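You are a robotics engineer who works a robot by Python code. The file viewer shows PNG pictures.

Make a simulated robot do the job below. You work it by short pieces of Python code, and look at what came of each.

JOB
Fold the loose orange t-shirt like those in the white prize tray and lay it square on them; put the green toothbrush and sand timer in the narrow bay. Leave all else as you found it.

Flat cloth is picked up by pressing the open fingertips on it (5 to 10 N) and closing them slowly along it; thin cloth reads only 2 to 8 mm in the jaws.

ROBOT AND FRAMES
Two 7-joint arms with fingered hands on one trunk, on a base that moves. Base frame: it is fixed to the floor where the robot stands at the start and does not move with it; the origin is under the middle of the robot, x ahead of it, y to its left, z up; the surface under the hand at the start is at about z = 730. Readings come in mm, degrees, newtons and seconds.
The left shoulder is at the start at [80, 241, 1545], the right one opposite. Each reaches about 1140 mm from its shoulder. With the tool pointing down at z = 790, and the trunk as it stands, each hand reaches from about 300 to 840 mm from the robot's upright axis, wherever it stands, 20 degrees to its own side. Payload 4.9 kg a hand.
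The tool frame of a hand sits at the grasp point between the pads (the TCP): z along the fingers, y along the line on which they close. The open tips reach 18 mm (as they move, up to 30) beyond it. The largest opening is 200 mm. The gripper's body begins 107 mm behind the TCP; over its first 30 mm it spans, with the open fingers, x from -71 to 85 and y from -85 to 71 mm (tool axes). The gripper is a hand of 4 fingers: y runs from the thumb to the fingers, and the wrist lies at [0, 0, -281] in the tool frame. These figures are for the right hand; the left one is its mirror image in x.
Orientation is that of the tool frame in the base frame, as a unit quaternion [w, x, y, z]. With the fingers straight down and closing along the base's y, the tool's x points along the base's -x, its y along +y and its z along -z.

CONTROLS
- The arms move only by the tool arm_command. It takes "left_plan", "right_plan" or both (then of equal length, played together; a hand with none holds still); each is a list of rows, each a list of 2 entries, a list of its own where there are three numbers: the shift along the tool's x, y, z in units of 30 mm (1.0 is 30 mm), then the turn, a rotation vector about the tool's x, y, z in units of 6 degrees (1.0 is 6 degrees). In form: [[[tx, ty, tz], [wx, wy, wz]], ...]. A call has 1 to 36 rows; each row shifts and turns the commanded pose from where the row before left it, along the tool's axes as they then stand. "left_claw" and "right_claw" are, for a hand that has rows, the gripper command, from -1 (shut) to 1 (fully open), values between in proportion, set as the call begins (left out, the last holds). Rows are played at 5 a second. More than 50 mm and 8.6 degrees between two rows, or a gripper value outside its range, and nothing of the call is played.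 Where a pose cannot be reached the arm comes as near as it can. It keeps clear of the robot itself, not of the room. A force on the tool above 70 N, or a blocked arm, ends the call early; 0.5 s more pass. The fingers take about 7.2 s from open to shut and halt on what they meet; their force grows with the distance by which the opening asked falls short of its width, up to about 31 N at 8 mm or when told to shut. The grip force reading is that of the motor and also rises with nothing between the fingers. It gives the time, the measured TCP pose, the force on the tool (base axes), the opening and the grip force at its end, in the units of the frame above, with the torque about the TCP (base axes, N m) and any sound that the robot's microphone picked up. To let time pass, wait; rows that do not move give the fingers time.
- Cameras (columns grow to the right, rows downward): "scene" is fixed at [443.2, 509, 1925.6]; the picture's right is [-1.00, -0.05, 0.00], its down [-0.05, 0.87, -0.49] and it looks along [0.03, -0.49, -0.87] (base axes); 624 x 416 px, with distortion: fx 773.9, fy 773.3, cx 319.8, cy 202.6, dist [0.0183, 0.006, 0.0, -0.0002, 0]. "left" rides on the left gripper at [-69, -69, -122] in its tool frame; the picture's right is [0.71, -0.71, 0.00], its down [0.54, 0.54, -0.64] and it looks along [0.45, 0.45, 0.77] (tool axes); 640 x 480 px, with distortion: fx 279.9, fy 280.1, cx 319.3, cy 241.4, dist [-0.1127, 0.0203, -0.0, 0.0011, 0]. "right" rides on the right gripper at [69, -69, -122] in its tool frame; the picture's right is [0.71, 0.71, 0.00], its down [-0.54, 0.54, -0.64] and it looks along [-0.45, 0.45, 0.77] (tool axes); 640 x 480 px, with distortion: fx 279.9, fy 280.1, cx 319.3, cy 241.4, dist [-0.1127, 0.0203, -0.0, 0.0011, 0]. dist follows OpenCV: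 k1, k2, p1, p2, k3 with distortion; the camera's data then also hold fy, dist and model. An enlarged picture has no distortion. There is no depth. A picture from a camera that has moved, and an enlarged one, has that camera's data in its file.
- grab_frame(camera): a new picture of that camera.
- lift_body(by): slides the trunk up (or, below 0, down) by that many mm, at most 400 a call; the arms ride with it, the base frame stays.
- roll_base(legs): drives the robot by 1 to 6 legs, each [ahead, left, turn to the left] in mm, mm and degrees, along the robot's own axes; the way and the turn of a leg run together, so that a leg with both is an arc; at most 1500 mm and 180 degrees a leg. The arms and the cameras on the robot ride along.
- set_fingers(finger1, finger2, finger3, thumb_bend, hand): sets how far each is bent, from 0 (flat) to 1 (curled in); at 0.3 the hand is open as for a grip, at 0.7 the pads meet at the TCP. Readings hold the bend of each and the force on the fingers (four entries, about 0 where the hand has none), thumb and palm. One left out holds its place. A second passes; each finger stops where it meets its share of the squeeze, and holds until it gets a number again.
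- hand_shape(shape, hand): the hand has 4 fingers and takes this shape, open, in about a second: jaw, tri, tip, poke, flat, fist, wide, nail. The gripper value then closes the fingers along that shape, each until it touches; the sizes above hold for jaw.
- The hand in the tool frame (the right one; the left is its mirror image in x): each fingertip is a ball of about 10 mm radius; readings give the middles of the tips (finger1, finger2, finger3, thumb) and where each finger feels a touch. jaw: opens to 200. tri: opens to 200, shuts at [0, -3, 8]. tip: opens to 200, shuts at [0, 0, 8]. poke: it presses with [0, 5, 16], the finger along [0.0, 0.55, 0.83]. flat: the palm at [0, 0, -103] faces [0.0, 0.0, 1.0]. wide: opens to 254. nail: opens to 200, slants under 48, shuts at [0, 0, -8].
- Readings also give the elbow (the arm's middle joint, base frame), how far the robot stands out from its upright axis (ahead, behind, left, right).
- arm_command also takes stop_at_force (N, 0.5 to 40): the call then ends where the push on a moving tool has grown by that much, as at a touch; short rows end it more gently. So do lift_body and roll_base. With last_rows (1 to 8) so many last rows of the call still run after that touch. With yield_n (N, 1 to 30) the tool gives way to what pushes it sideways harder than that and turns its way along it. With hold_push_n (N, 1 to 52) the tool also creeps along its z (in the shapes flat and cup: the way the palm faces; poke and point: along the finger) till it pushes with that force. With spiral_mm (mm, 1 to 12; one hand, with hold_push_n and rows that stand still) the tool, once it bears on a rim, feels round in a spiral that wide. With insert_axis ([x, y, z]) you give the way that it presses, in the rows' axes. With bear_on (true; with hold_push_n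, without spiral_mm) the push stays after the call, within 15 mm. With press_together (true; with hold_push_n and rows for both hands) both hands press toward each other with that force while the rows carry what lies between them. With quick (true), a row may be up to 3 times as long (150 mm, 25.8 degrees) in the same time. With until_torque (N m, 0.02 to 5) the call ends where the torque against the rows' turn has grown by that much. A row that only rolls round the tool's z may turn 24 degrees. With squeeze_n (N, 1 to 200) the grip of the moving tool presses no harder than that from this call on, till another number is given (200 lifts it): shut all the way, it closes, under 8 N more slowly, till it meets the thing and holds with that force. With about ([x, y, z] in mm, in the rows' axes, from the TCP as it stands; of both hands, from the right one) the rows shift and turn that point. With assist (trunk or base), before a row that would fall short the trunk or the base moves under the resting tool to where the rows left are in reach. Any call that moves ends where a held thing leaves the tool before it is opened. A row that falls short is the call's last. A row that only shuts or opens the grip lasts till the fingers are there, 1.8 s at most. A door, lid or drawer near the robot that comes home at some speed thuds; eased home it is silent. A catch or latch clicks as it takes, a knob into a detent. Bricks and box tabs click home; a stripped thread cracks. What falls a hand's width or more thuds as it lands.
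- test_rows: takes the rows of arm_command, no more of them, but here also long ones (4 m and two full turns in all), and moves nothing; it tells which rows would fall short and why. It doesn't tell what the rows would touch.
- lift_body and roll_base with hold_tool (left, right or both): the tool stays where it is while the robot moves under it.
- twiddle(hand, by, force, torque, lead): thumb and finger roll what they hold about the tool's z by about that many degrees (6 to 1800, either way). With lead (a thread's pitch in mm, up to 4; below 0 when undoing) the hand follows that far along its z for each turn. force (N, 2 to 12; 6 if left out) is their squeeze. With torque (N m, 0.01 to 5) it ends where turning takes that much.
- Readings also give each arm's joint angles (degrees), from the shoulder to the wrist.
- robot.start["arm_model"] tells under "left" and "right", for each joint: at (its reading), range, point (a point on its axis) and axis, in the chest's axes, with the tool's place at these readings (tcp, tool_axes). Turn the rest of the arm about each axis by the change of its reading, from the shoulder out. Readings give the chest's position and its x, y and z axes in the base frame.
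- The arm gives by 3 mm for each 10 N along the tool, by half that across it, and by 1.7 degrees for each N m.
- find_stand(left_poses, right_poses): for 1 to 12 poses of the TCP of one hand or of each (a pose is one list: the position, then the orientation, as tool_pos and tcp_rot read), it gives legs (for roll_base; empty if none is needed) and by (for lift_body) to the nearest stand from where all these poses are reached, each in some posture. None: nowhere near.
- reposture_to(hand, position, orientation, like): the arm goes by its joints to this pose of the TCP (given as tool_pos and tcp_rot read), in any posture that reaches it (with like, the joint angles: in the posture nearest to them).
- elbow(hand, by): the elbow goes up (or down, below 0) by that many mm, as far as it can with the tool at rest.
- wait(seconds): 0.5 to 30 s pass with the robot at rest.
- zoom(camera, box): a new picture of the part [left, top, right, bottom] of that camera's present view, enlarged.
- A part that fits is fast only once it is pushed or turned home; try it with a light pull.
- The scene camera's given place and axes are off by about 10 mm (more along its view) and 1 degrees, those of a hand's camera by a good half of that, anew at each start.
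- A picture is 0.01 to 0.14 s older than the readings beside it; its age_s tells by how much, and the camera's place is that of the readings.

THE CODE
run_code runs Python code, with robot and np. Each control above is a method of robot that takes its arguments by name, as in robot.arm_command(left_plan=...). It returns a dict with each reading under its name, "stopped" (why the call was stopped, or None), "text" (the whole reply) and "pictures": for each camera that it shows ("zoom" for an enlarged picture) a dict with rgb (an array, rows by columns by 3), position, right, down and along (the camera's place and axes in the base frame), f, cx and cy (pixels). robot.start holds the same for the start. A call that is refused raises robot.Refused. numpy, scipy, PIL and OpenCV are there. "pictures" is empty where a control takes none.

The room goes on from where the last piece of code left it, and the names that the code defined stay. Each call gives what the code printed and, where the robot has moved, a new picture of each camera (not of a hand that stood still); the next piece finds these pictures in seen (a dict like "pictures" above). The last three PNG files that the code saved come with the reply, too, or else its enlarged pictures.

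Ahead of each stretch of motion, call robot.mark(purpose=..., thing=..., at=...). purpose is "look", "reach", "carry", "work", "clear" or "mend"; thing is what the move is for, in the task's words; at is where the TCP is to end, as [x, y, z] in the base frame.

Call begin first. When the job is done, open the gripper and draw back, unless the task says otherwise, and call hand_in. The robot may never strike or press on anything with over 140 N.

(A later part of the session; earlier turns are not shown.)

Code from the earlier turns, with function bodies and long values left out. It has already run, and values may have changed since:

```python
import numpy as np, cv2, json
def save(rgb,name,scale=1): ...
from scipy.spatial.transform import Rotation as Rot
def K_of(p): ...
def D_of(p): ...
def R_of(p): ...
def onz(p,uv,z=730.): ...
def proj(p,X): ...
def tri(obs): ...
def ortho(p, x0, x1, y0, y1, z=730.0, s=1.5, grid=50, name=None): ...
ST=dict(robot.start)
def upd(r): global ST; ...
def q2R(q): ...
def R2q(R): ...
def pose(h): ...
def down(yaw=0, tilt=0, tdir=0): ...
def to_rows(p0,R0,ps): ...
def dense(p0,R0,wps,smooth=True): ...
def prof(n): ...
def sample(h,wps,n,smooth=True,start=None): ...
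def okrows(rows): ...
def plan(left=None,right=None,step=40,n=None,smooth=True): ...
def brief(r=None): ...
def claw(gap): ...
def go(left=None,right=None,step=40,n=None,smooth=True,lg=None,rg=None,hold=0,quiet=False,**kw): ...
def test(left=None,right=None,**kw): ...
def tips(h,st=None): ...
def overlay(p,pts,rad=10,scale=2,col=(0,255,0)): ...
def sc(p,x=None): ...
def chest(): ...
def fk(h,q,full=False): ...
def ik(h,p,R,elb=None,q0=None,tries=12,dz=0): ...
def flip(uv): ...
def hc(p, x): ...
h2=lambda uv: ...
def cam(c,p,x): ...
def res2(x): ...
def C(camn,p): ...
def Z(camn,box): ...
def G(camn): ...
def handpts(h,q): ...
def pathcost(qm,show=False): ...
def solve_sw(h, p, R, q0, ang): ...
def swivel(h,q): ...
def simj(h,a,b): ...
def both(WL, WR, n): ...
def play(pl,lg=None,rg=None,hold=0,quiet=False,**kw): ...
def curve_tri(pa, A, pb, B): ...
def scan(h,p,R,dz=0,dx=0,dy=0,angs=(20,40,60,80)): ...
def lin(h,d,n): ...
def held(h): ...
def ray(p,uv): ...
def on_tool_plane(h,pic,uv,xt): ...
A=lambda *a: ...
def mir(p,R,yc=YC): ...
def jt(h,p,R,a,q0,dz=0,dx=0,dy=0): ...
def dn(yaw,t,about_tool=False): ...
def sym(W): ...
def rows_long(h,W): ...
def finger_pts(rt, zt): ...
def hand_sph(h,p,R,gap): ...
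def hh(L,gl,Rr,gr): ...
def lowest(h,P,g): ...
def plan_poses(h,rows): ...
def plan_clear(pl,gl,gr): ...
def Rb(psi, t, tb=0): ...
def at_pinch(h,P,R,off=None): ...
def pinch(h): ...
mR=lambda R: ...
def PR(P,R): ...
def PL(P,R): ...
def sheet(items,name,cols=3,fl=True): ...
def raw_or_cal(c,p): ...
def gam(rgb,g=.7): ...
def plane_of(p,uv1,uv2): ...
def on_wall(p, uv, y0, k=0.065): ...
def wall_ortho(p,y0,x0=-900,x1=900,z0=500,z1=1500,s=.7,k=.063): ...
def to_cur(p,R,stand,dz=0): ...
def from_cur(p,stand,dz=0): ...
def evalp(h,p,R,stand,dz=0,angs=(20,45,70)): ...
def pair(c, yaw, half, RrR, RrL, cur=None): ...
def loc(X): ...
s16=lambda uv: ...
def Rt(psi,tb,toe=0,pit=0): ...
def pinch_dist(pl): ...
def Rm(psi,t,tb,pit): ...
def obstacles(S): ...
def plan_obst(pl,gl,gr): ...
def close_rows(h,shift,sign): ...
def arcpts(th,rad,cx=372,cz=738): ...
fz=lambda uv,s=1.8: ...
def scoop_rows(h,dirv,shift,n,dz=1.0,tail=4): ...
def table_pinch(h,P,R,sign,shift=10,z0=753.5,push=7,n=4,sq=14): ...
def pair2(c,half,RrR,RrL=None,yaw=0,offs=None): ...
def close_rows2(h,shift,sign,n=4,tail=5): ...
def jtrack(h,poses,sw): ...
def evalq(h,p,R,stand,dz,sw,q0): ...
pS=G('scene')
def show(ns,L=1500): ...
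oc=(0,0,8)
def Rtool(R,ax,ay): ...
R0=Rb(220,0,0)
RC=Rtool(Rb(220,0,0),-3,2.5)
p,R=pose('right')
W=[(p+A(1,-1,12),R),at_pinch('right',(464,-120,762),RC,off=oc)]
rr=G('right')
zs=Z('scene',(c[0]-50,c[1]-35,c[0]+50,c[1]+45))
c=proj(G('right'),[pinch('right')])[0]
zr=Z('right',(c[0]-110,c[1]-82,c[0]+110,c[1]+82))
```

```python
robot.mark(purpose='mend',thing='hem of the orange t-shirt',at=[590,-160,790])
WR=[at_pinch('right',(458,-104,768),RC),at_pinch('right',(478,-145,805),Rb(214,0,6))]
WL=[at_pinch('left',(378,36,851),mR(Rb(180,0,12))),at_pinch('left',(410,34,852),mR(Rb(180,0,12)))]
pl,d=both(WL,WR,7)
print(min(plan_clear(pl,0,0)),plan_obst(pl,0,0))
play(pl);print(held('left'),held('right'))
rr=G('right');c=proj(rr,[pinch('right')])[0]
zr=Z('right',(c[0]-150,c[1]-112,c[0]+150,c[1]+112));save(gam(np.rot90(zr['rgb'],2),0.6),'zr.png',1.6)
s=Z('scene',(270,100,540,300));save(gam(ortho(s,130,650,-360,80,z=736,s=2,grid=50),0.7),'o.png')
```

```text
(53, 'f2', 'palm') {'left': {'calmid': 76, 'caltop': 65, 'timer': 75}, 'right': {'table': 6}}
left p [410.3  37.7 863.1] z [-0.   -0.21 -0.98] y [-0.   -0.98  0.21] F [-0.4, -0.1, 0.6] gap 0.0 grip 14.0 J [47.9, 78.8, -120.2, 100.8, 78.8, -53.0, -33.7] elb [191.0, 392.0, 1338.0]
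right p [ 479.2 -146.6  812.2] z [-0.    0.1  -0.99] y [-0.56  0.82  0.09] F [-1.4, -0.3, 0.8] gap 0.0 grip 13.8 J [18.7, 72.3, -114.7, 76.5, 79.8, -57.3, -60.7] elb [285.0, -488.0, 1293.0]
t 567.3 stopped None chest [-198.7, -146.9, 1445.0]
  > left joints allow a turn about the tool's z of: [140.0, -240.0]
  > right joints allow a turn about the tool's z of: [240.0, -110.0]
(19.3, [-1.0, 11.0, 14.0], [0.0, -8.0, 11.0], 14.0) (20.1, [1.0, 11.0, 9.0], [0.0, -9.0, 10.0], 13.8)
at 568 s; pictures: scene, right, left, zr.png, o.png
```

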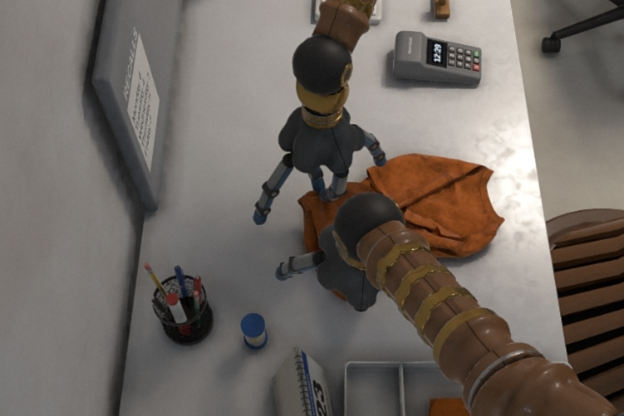

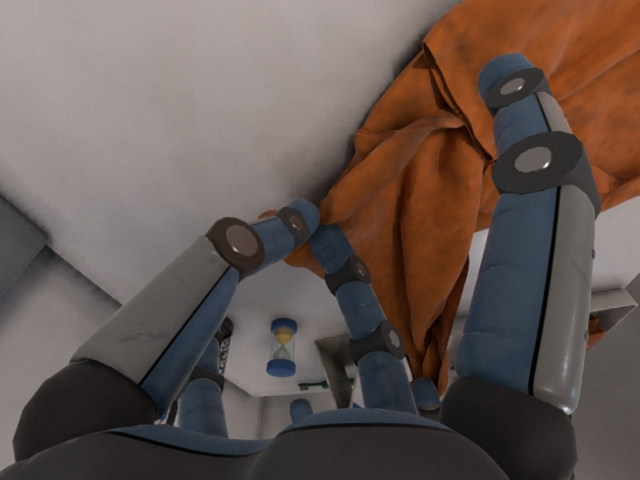

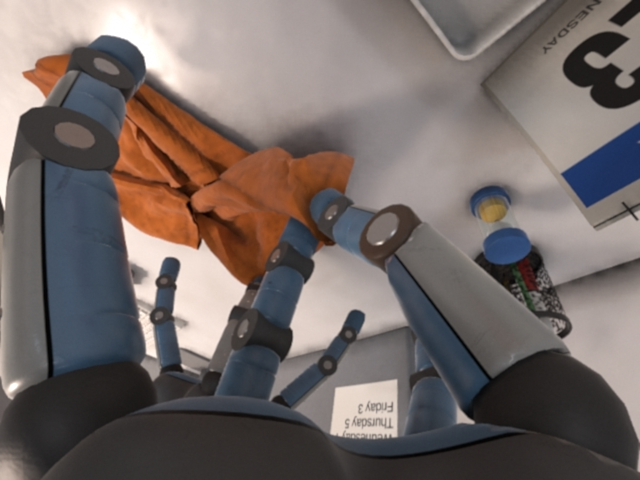

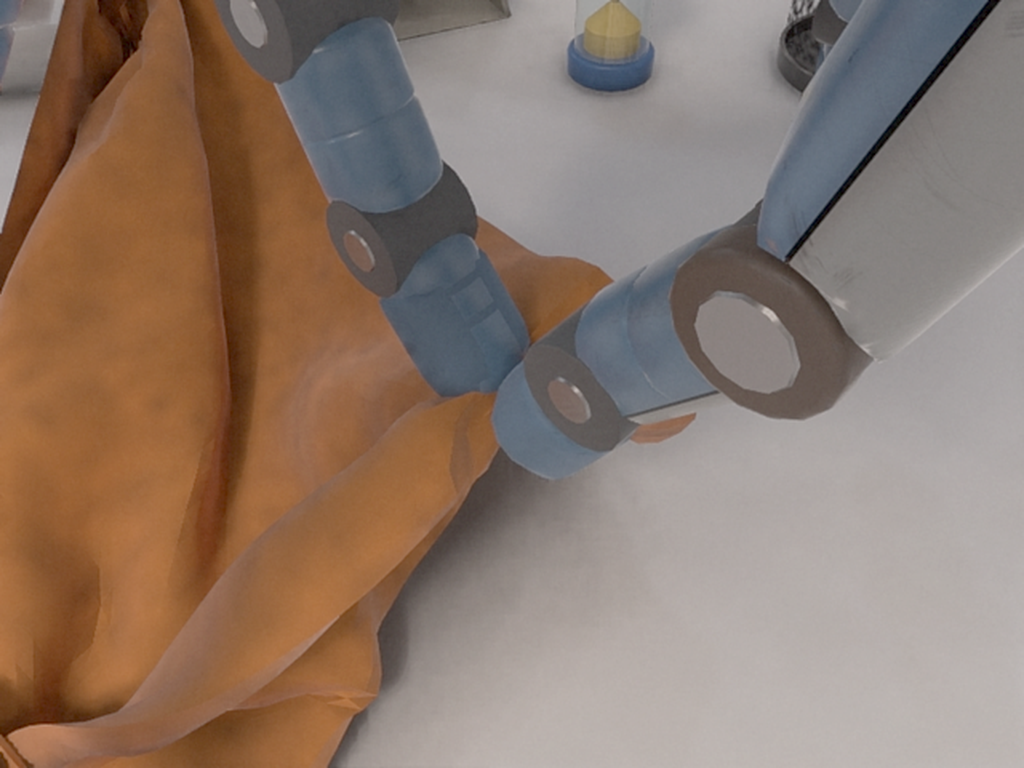

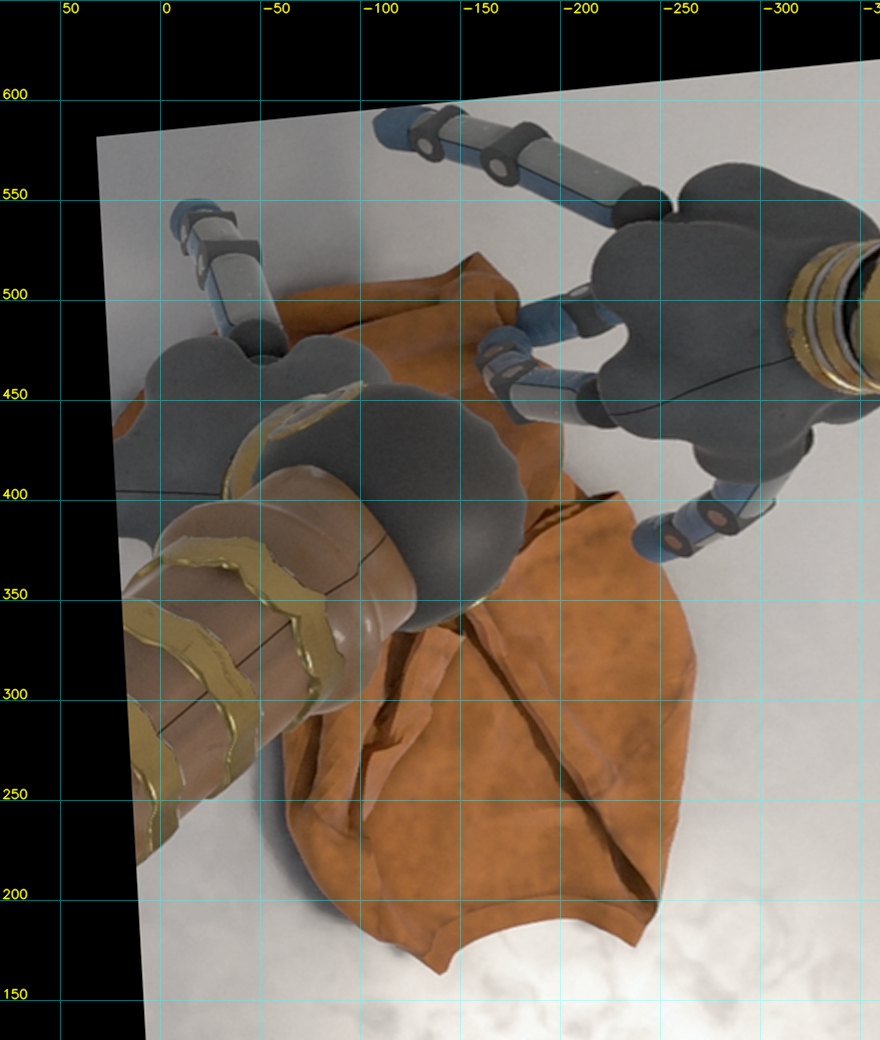

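```python
WR=[at_pinch('right',(500,-205,828),Rb(206,0,10)),at_pinch('right',(535,-250,825),Rb(200,0,12)),at_pinch('right',(572,-268,792),Rb(196,0,10))]
WL=[at_pinch('left',(460,22,852),mR(Rb(180,0,10))),at_pinch('left',(515,3,835),mR(Rb(178,0,7))),at_pinch('left',(562,-8,795),mR(Rb(175,0,4)))]
pl,d=both(WL,WR,12)
print(min(plan_clear(pl,0,0)),plan_obst(pl,0,0),pinch_dist(pl))
t=robot.test_rows(**pl)['text'];print(t)
if t.startswith('every row'):
    play(pl);print(held('left'),held('right'))
    rr=G('right');l=G('left')
    s=Z('scene',(220,90,540,320));save(gam(ortho(s,130,670,-360,80,z=736,s=2,grid=50),0.7),'o.png')
    save(gam(np.rot90(rr['rgb'],2),0.7),'r.png',1.6);save(gam(np.rot90(l['rgb'],2),0.9),'l.png',1.6)
```

```text
(88, 'f2', 'f2') {'left': {'calmid': 72, 'caltop': 50, 'timer': 48, 'pens': 8, 'back': 60, 'table': 57}, 'right': {'back': 53, 'table': 49}} [201, 207, 217, 226, 236, 244, 251, 255, 258, 260, 260, 260]
every row is in reach
left fingertips at the last pose, as now bent (base frame): [[448.0, -16.0, 802.0], [564.0, -18.0, 796.0], [679.0, 4.0, 801.0], [563.0, 1.0, 796.0]]
right fingertips at the last pose, as now bent (base frame): [[461.0, -302.0, 789.0], [570.0, -260.0, 794.0], [684.0, -239.0, 802.0], [575.0, -277.0, 790.0]]
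left p [563.4  -5.7 808.2] z [ 0.01 -0.07 -1.  ] y [ 0.09 -0.99  0.07] F [1.3, 0.3, -0.5] gap 0.0 grip 14.2 J [25.1, 72.8, -114.4, 64.5, 86.3, -57.9, -41.4] elb [272.0, 238.0, 1296.0]
right p [ 572.8 -271.1  801.6] z [ 0.01  0.18 -0.98] y [-0.28  0.95  0.17] F [-0.7, 0.1, -0.6] gap 0.0 grip 14.0 J [25.8, 69.2, -109.6, 61.3, 88.1, -56.3, -68.7] elb [263.0, -533.0, 1273.0]
t 571.4 stopped None chest [-197.8, -148.3, 1445.1]
  > left joints allow a turn about the tool's z of: [120.0, -210.0]
  > right joints allow a turn about the tool's z of: [240.0, -100.0]
(19.3, [-1.0, 11.0, 14.0], [0.0, -8.0, 11.0], 14.2) (20.1, [1.0, 11.0, 10.0], [0.0, -9.0, 10.0], 14.0)
at 572 s; pictures: scene, right, left, o.png, r.png, l.png
```

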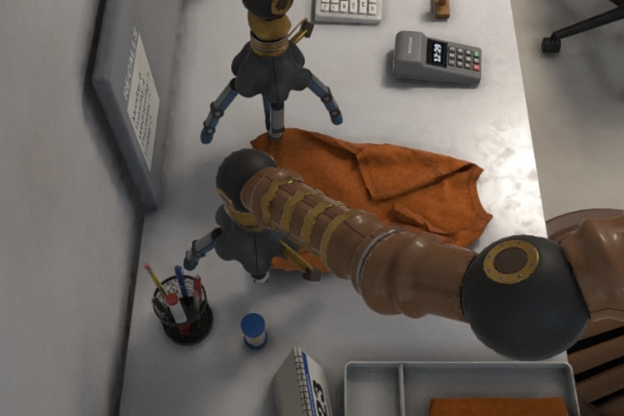

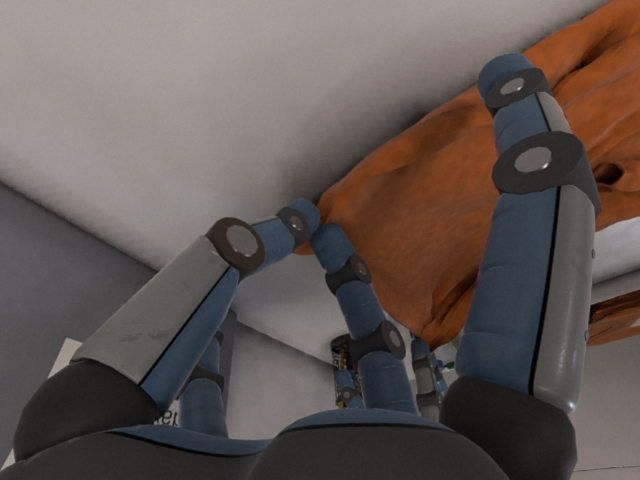

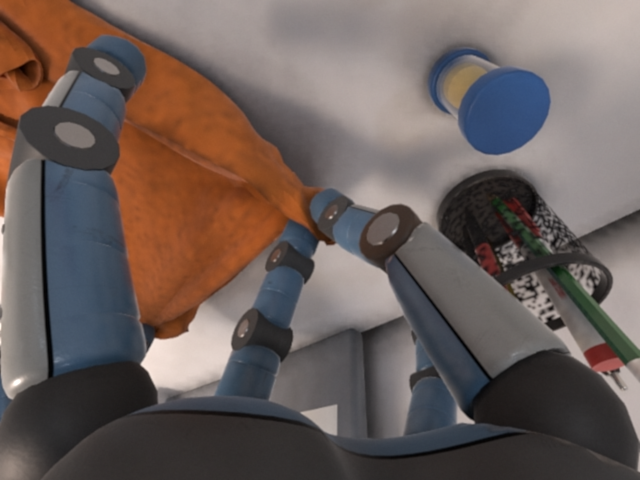

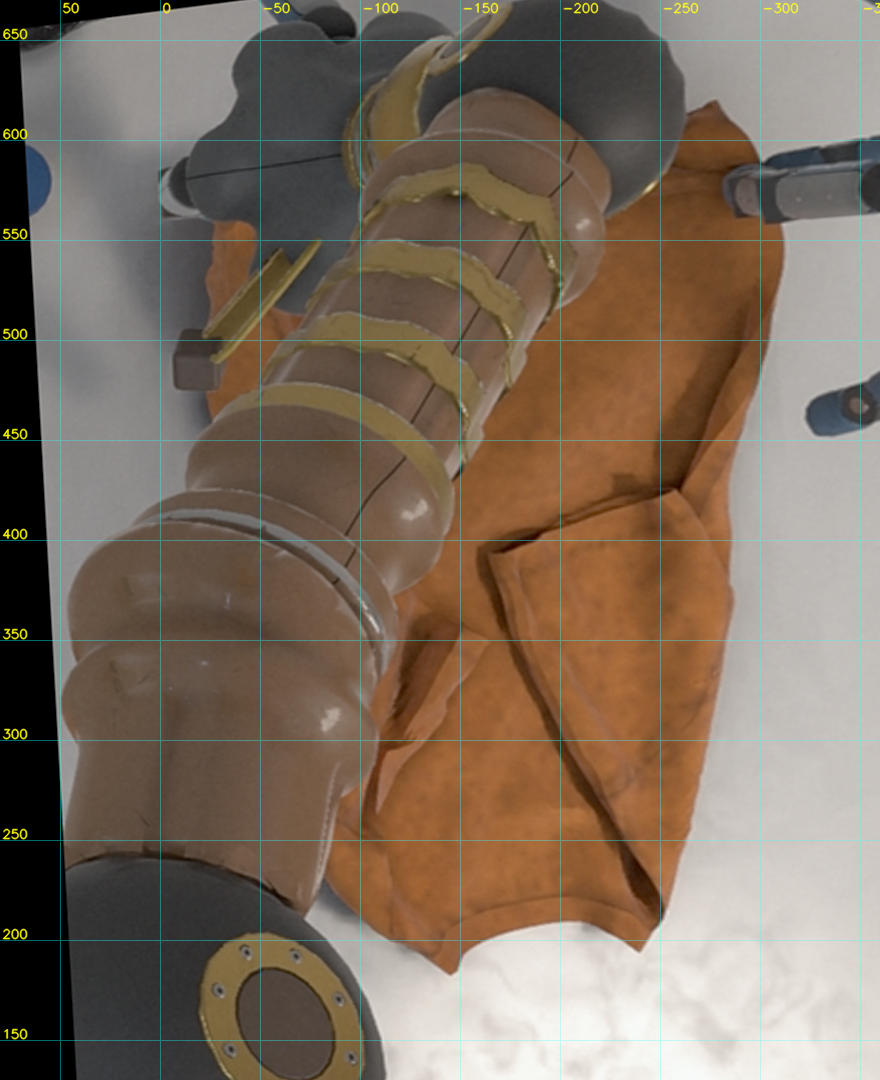

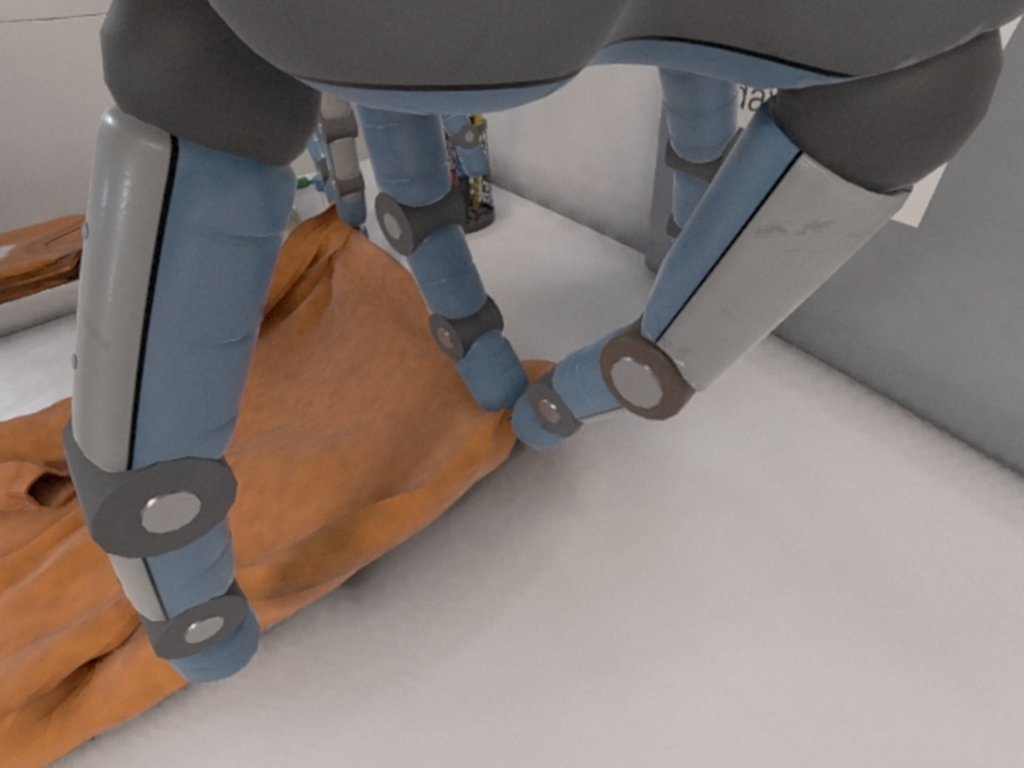

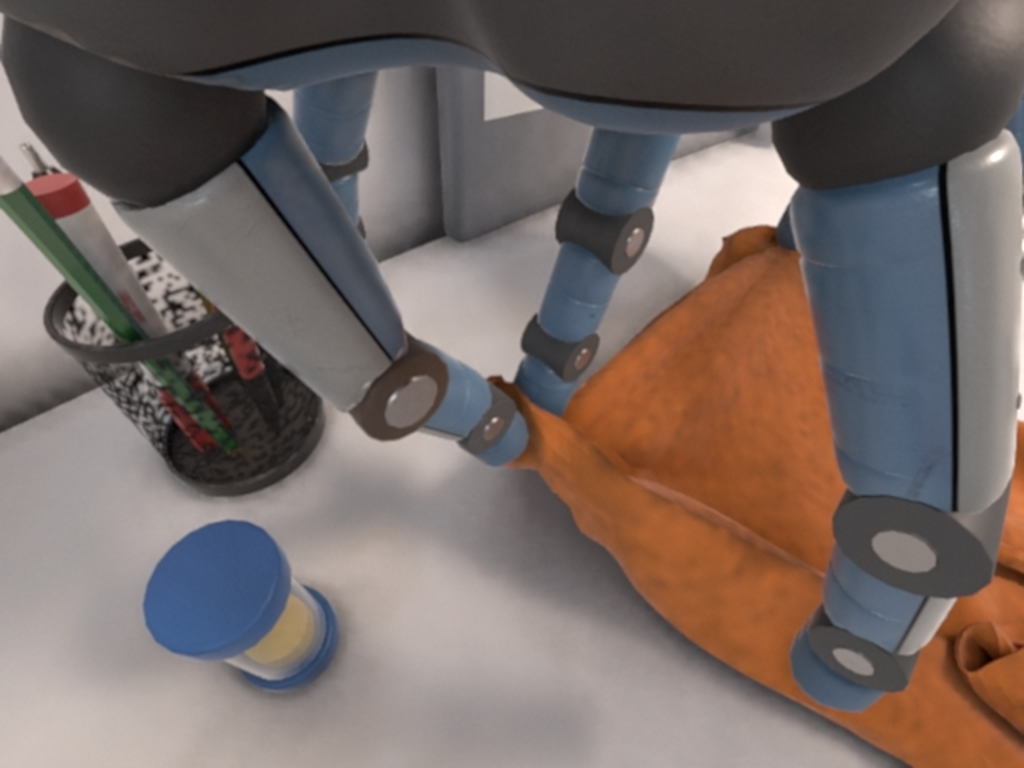

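```python
WR=[at_pinch('right',(578,-285,778),Rb(194,0,8)),at_pinch('right',(583,-297,762),Rb(192,0,6))]
WL=[at_pinch('left',(569,-15,775),mR(Rb(178,0,3))),at_pinch('left',(574,-18,753),mR(Rb(181,0,2)))]
pl,d=both(WL,WR,5)
print(min(plan_clear(pl,0,0)),plan_obst(pl,0,0),pinch_dist(pl))
t=robot.test_rows(**pl)['text'];print(t)
if t.startswith('every row'):
    play(pl);print(held('left'),held('right'))
    rr=G('right');l=G('left')
    s=Z('scene',(220,90,540,320));save(gam(ortho(s,130,670,-360,80,z=736,s=2,grid=50),0.7),'o.png')
    save(gam(np.rot90(rr['rgb'],2),0.7),'r.png',1.6);save(gam(np.rot90(l['rgb'],2),0.9),'l.png',1.6)
```

```text
(146, 'f2', 'f2') {'left': {'caltop': 69, 'timer': 27, 'pens': 12, 'back': 48, 'table': 16}, 'right': {'back': 40, 'table': 21}} [263, 268, 272, 277, 279]
every row is in reach
left fingertips at the last pose, as now bent (base frame): [[458.0, -14.0, 760.0], [574.0, -28.0, 752.0], [690.0, -18.0, 759.0], [574.0, -9.0, 754.0]]
right fingertips at the last pose, as now bent (base frame): [[470.0, -323.0, 763.0], [581.0, -288.0, 764.0], [697.0, -275.0, 767.0], [585.0, -307.0, 761.0]]
left p [574.7 -16.1 764.7] z [-0.01 -0.04 -1.  ] y [-0.02 -1.    0.04] F [0.1, 0.0, -0.1] gap 0.0 grip 13.7 J [18.6, 68.2, -113.0, 52.5, 87.0, -58.0, -52.4] elb [274.0, 188.0, 1265.0]
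right p [ 584.  -299.7  771.5] z [-0.    0.1  -0.99] y [-0.21  0.97  0.1 ] F [-0.3, 1.1, -0.3] gap 0.0 grip 13.5 J [22.0, 67.7, -110.9, 52.4, 89.0, -57.2, -68.4] elb [267.0, -506.0, 1263.0]
t 573.3 stopped None chest [-197.8, -148.4, 1445.6]
  > left joints allow a turn about the tool's z of: [110.0, -220.0]
  > right joints allow a turn about the tool's z of: [240.0, -100.0]
(19.2, [2.0, 11.0, 13.0], [0.0, -8.0, 11.0], 13.7) (20.1, [1.0, 11.0, 10.0], [0.0, -9.0, 10.0], 13.5)
at 573 s; pictures: scene, right, left, o.png, r.png, l.png
```

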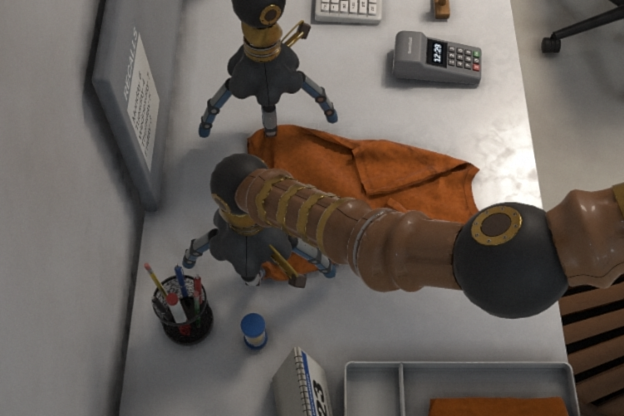

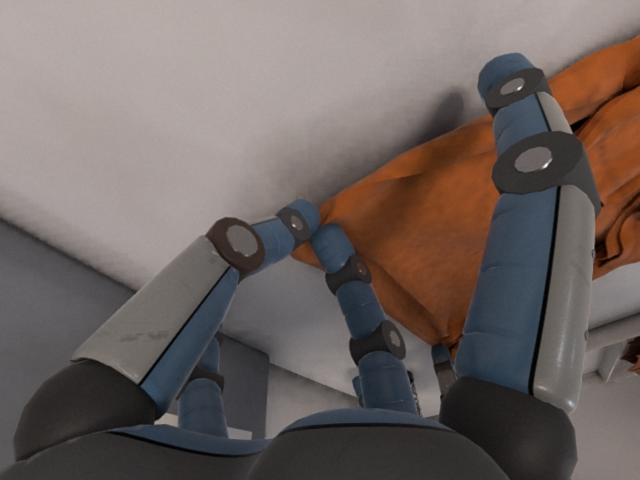

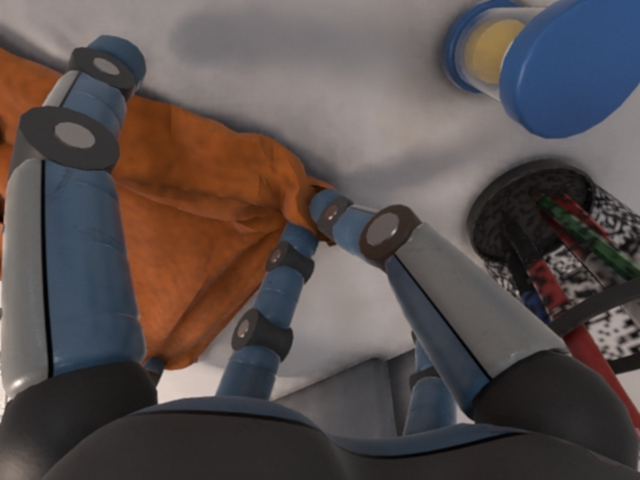

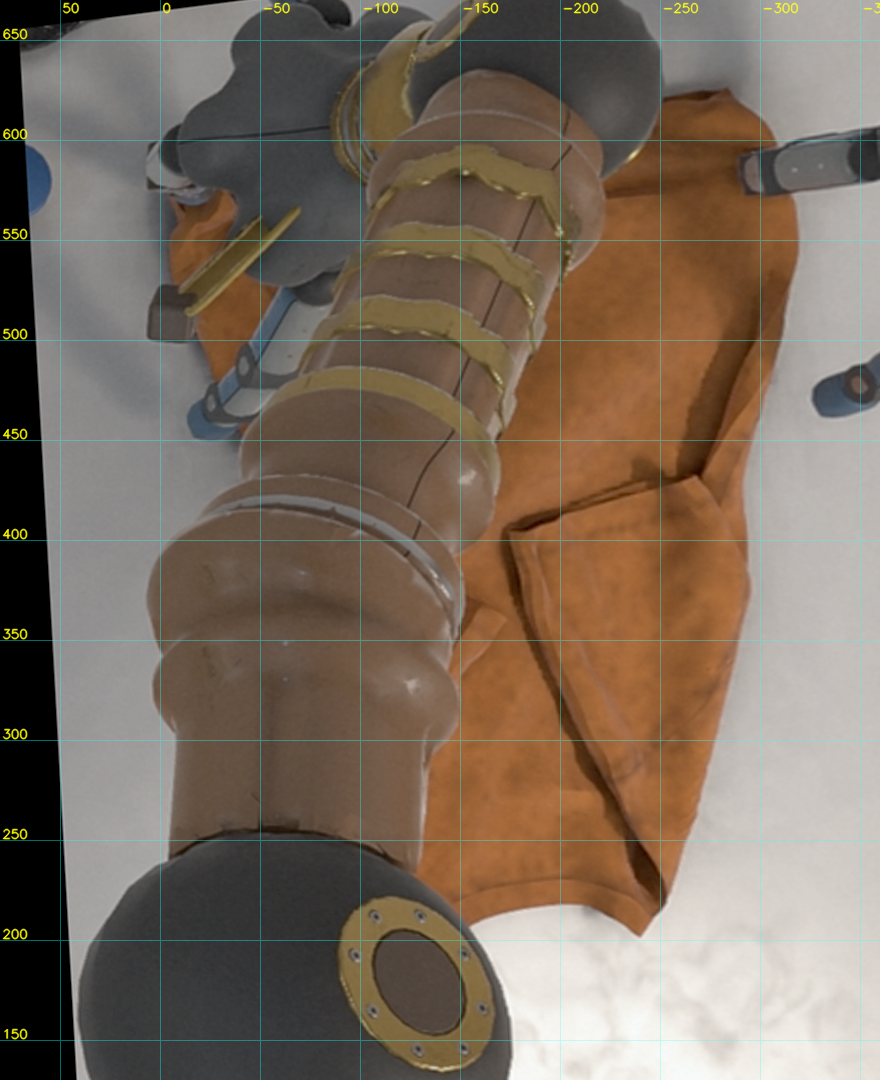

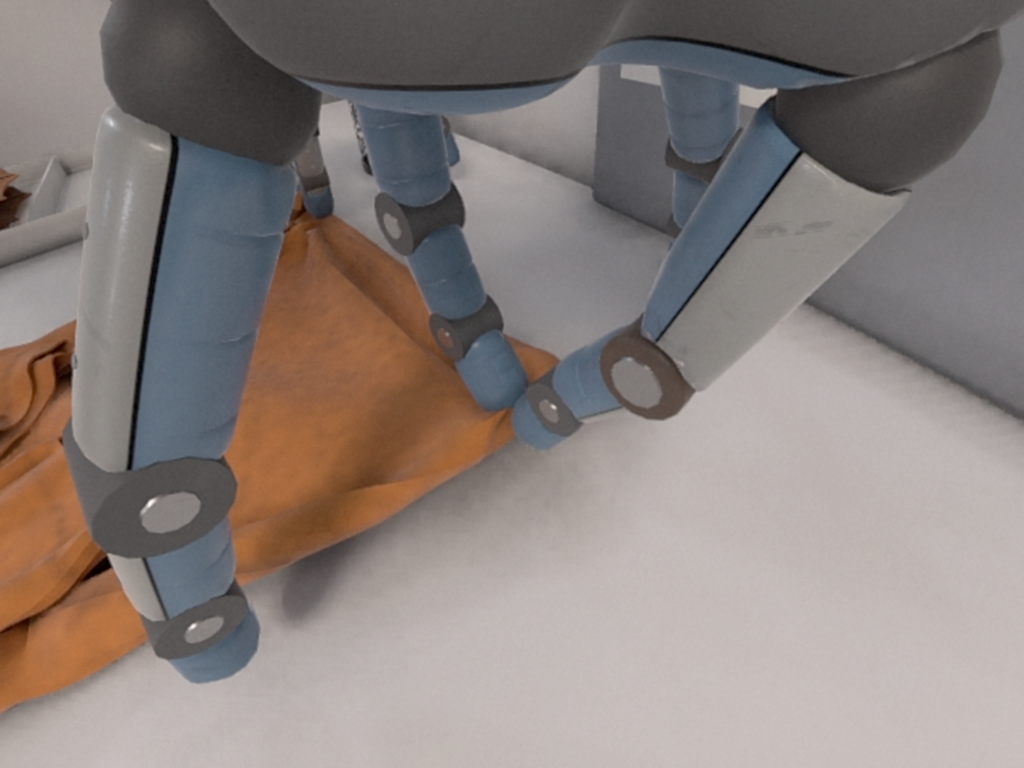

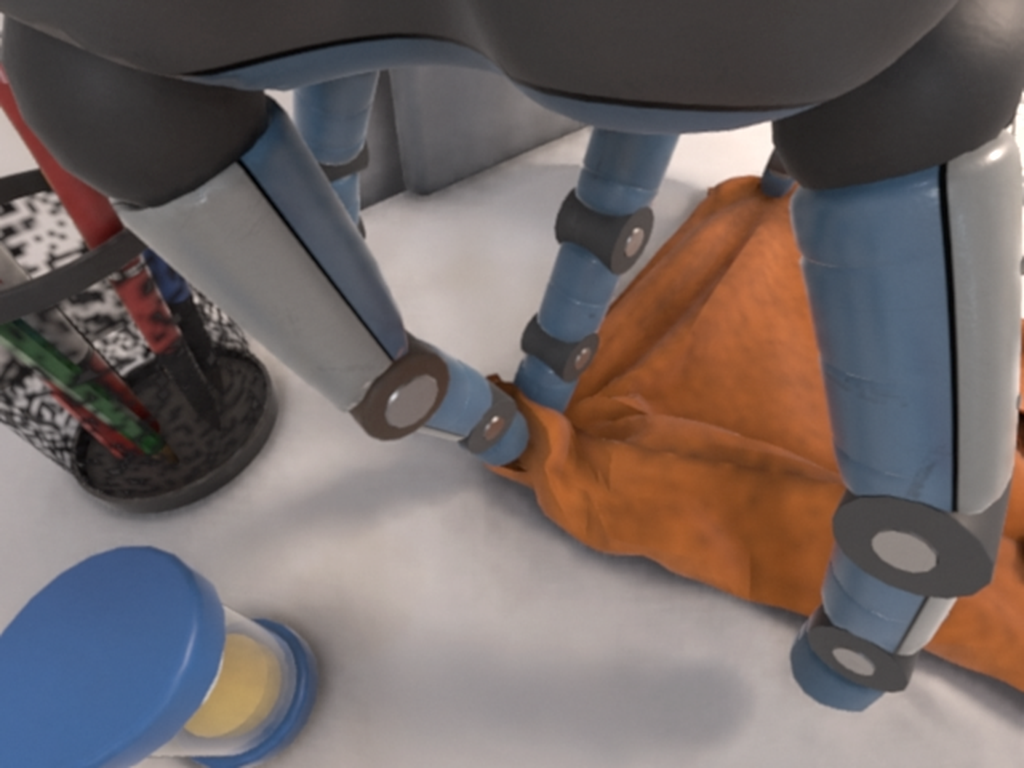

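```python
for ps_,tb in((192,0),(192,4),(192,8),(200,0),(200,4),(210,0),(210,-4),(180,6)):
    for y in(-160,-175):
        print(ps_,tb,y,hh(pose('left'),0,at_pinch('right',(592,y,758),Rb(ps_,0,tb)),0),hh(pose('left'),0,at_pinch('right',(592,y+10,758),Rb(ps_,0,tb)),22),end=' | ')
    print()
```

```text
192 0 -160 (7, 'palm', 'palm') (-5, 'f2', 'f2') | 192 0 -175 (22, 'palm', 'palm') (10, 'f2', 'f2') | 
192 4 -160 (17, 'f2', 'f2') (0, 'f2', 'f2') | 192 4 -175 (32, 'f2', 'f2') (15, 'f2', 'f2') | 
192 8 -160 (22, 'f2', 'f2') (4, 'f2', 'f2') | 192 8 -175 (36, 'f2', 'f2') (19, 'f2', 'f2') | 
200 0 -160 (8, 'palm', 'palm') (-3, 'f2', 'f2') | 200 0 -175 (23, 'palm', 'palm') (12, 'f2', 'f2') | 
200 4 -160 (18, 'f2', 'f2') (2, 'f2', 'f2') | 200 4 -175 (33, 'f2', 'f2') (17, 'f2', 'f2') | 
210 0 -160 (12, 'palm', 'palm') (2, 'palm', 'palm') | 210 0 -175 (27, 'palm', 'palm') (17, 'palm', 'palm') | 
210 -4 -160 (2, 'palm', 'palm') (-8, 'palm', 'palm') | 210 -4 -175 (17, 'palm', 'palm') (7, 'palm', 'palm') | 
180 6 -160 (21, 'f2', 'f2') (6, 'f2', 'f2') | 180 6 -175 (35, 'f2', 'f2') (19, 'f2', 'f2') |
at 573 s; pictures: none, as the robot has not moved
```

```python
WR=[at_pinch('right',(581,-280,790),Rb(194,0,5)),at_pinch('right',(578,-240,805),Rb(197,0,5)),at_pinch('right',(577,-198,793),Rb(200,0,5)),at_pinch('right',(577,-170,764),Rb(202,0,5))]
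WL=[at_pinch('left',(577,-18,753),mR(Rb(182,0,2))),at_pinch('left',(580,-18,753),mR(Rb(184,0,2))),at_pinch('left',(582,-18,753),mR(Rb(185,0,2))),at_pinch('left',(584,-18,753),mR(Rb(186,0,2)))]
pl,d=both(WL,WR,12)
print(min(plan_clear(pl,0,0)),plan_obst(pl,0,0))
t=robot.test_rows(**pl)['text'];print(t)
if t.startswith('every row') and min(plan_clear(pl,0,0))[0]>10:
    robot.mark(purpose='work',thing='right hem corner of the orange t-shirt',at=WR[-1][0].round().tolist())
    play(pl);print(held('left'),held('right'))
    rr=G('right');l=G('left')
    s=Z('scene',(220,90,540,320));save(gam(ortho(s,130,670,-360,80,z=738,s=2,grid=50),0.7),'o.png')
    save(gam(np.rot90(rr['rgb'],2),0.7),'r.png',1.6);save(gam(ortho(rr,380,670,-320,-40,z=740,s=3.5,grid=20),0.7),'o2.png')
```

```text
(33, 'f2', 'f2') {'left': {'calmid': 78, 'caltop': 64, 'timer': 26, 'pens': 28, 'back': 39, 'table': 15}, 'right': {'back': 41, 'table': 23}}
every row is in reach
left fingertips at the last pose, as now bent (base frame): [[467.0, -5.0, 758.0], [583.0, -27.0, 753.0], [698.0, -28.0, 760.0], [584.0, -8.0, 754.0]]
right fingertips at the last pose, as now bent (base frame): [[470.0, -215.0, 764.0], [573.0, -161.0, 765.0], [685.0, -128.0, 772.0], [581.0, -178.0, 763.0]]
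left p [583.2 -16.1 765.1] z [ 0.   -0.04 -1.  ] y [-0.1  -0.99  0.04] F [-0.3, 0.8, 0.5] gap 0.0 grip 13.6 J [17.5, 68.7, -113.9, 50.9, 88.7, -57.0, -58.0] elb [276.0, 181.0, 1268.0]
right p [ 578.3 -171.3  773.4] z [ 0.01  0.09 -1.  ] y [-0.38  0.92  0.08] F [-1.4, -1.1, 0.7] gap 0.0 grip 14.0 J [9.3, 66.9, -108.0, 47.7, 87.2, -57.8, -70.1] elb [281.0, -416.0, 1258.0]
t 576.3 stopped None chest [-197.5, -147.8, 1445.2]
  > left joints allow a turn about the tool's z of: [110.0, -230.0]
  > right joints allow a turn about the tool's z of: [240.0, -100.0]
(19.2, [2.0, 11.0, 13.0], [0.0, -8.0, 11.0], 13.6) (20.1, [1.0, 11.0, 10.0], [0.0, -9.0, 10.0], 14.0)
at 576 s; pictures: scene, right, left, o.png, r.png, o2.png
```

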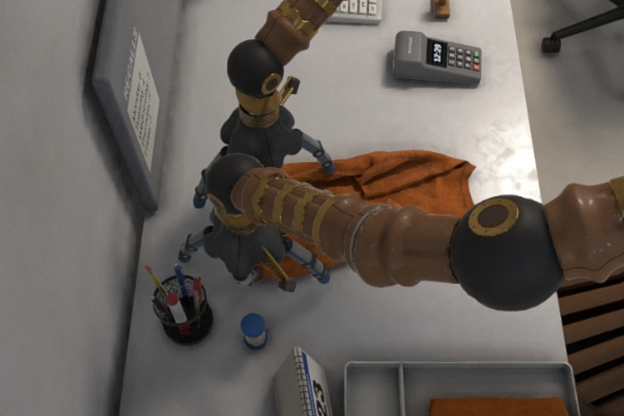

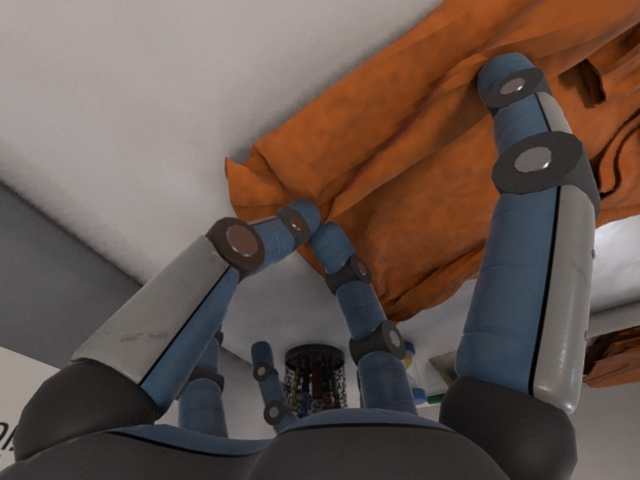

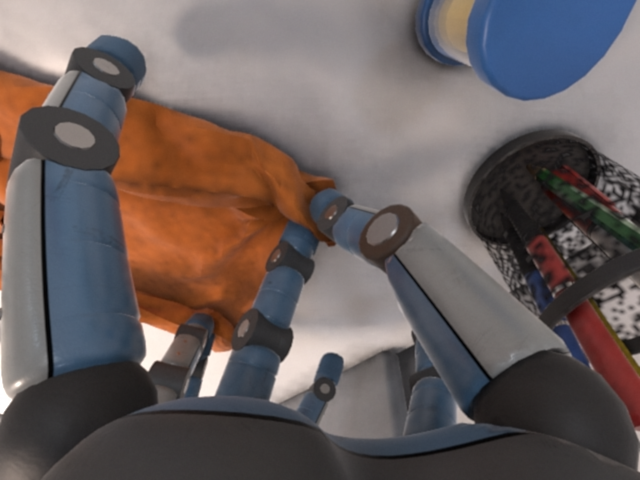

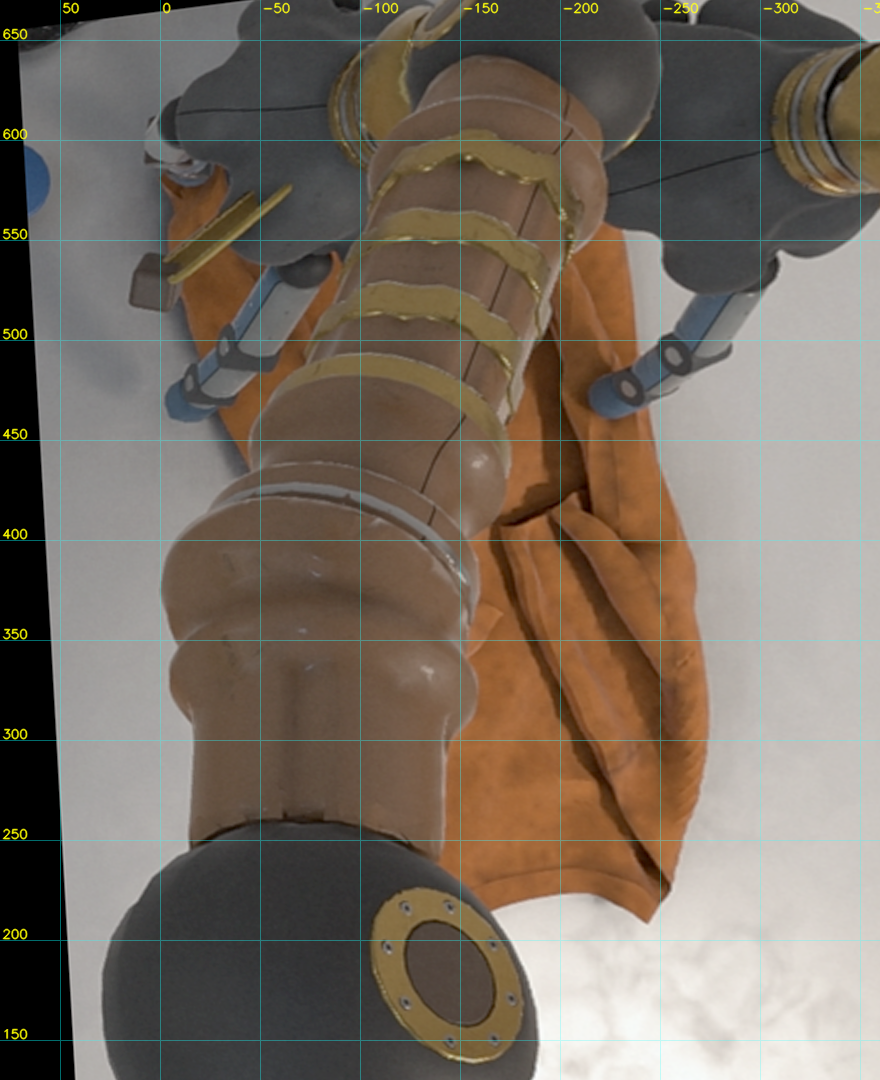

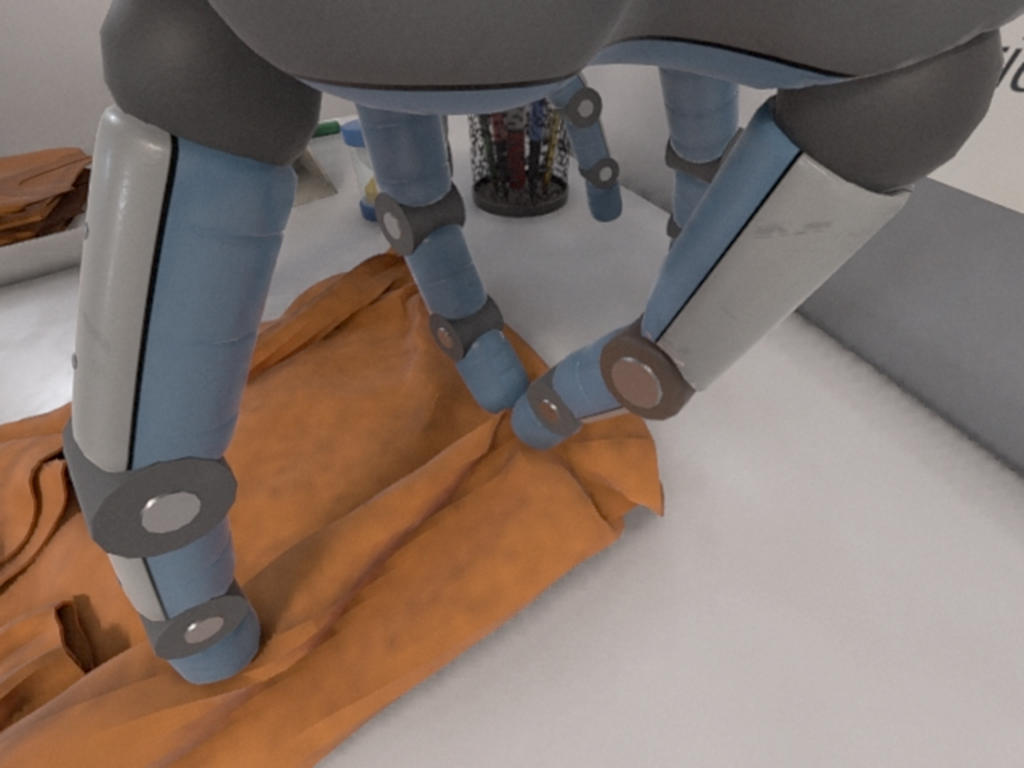

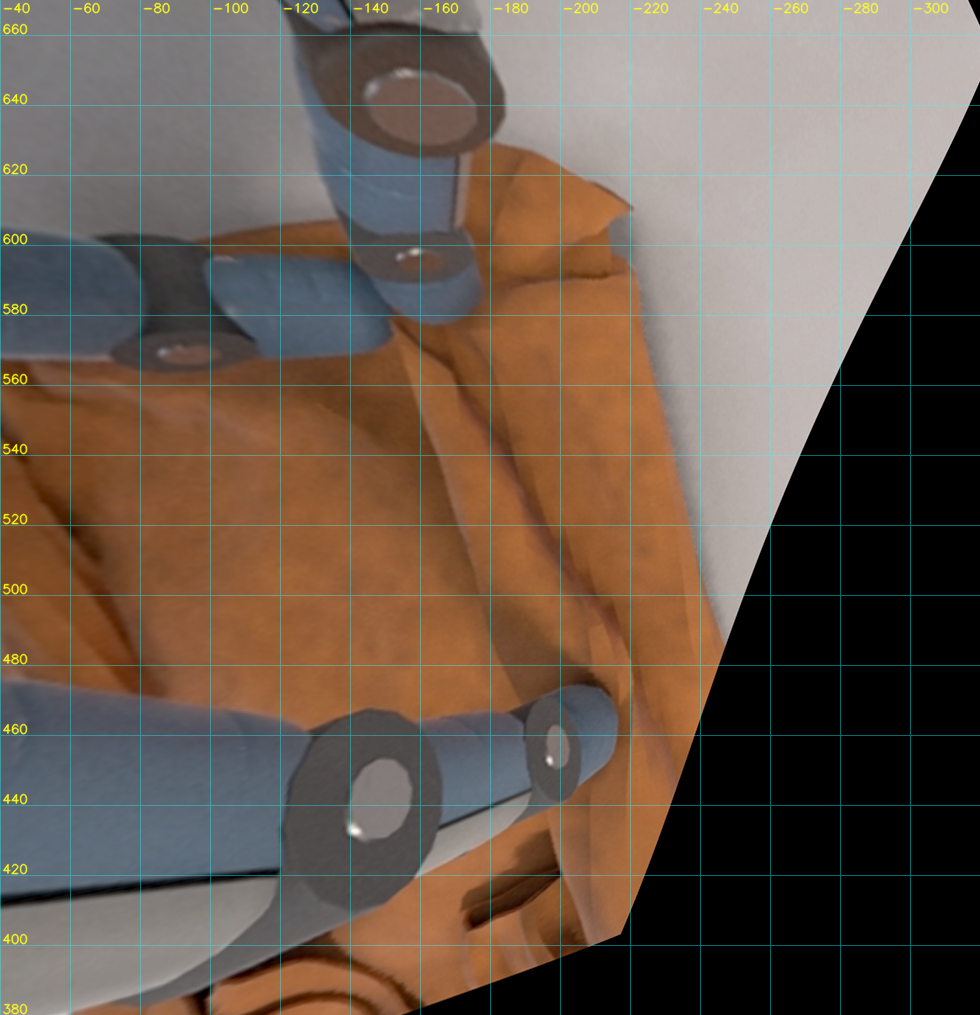

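```python
zr=Z('right',(200,120,380,255));save(gam(np.rot90(zr['rgb'],2),0.6),'zr.png',1.8)
c=proj(l,[(590,-180,750)])[0];print(c)
zl=Z('left',(c[0]-70,c[1]-60,c[0]+90,c[1]+60));save(gam(np.rot90(zl['rgb'],2),0.8),'zl.png',1.8)
save(gam(ortho(l,330,670,-250,40,z=738,s=3.2,grid=20),0.9),'o2.png')
```

```text
[210.86395509 328.17817216]
at 576 s; pictures: zr.png, zl.png, o2.png
```

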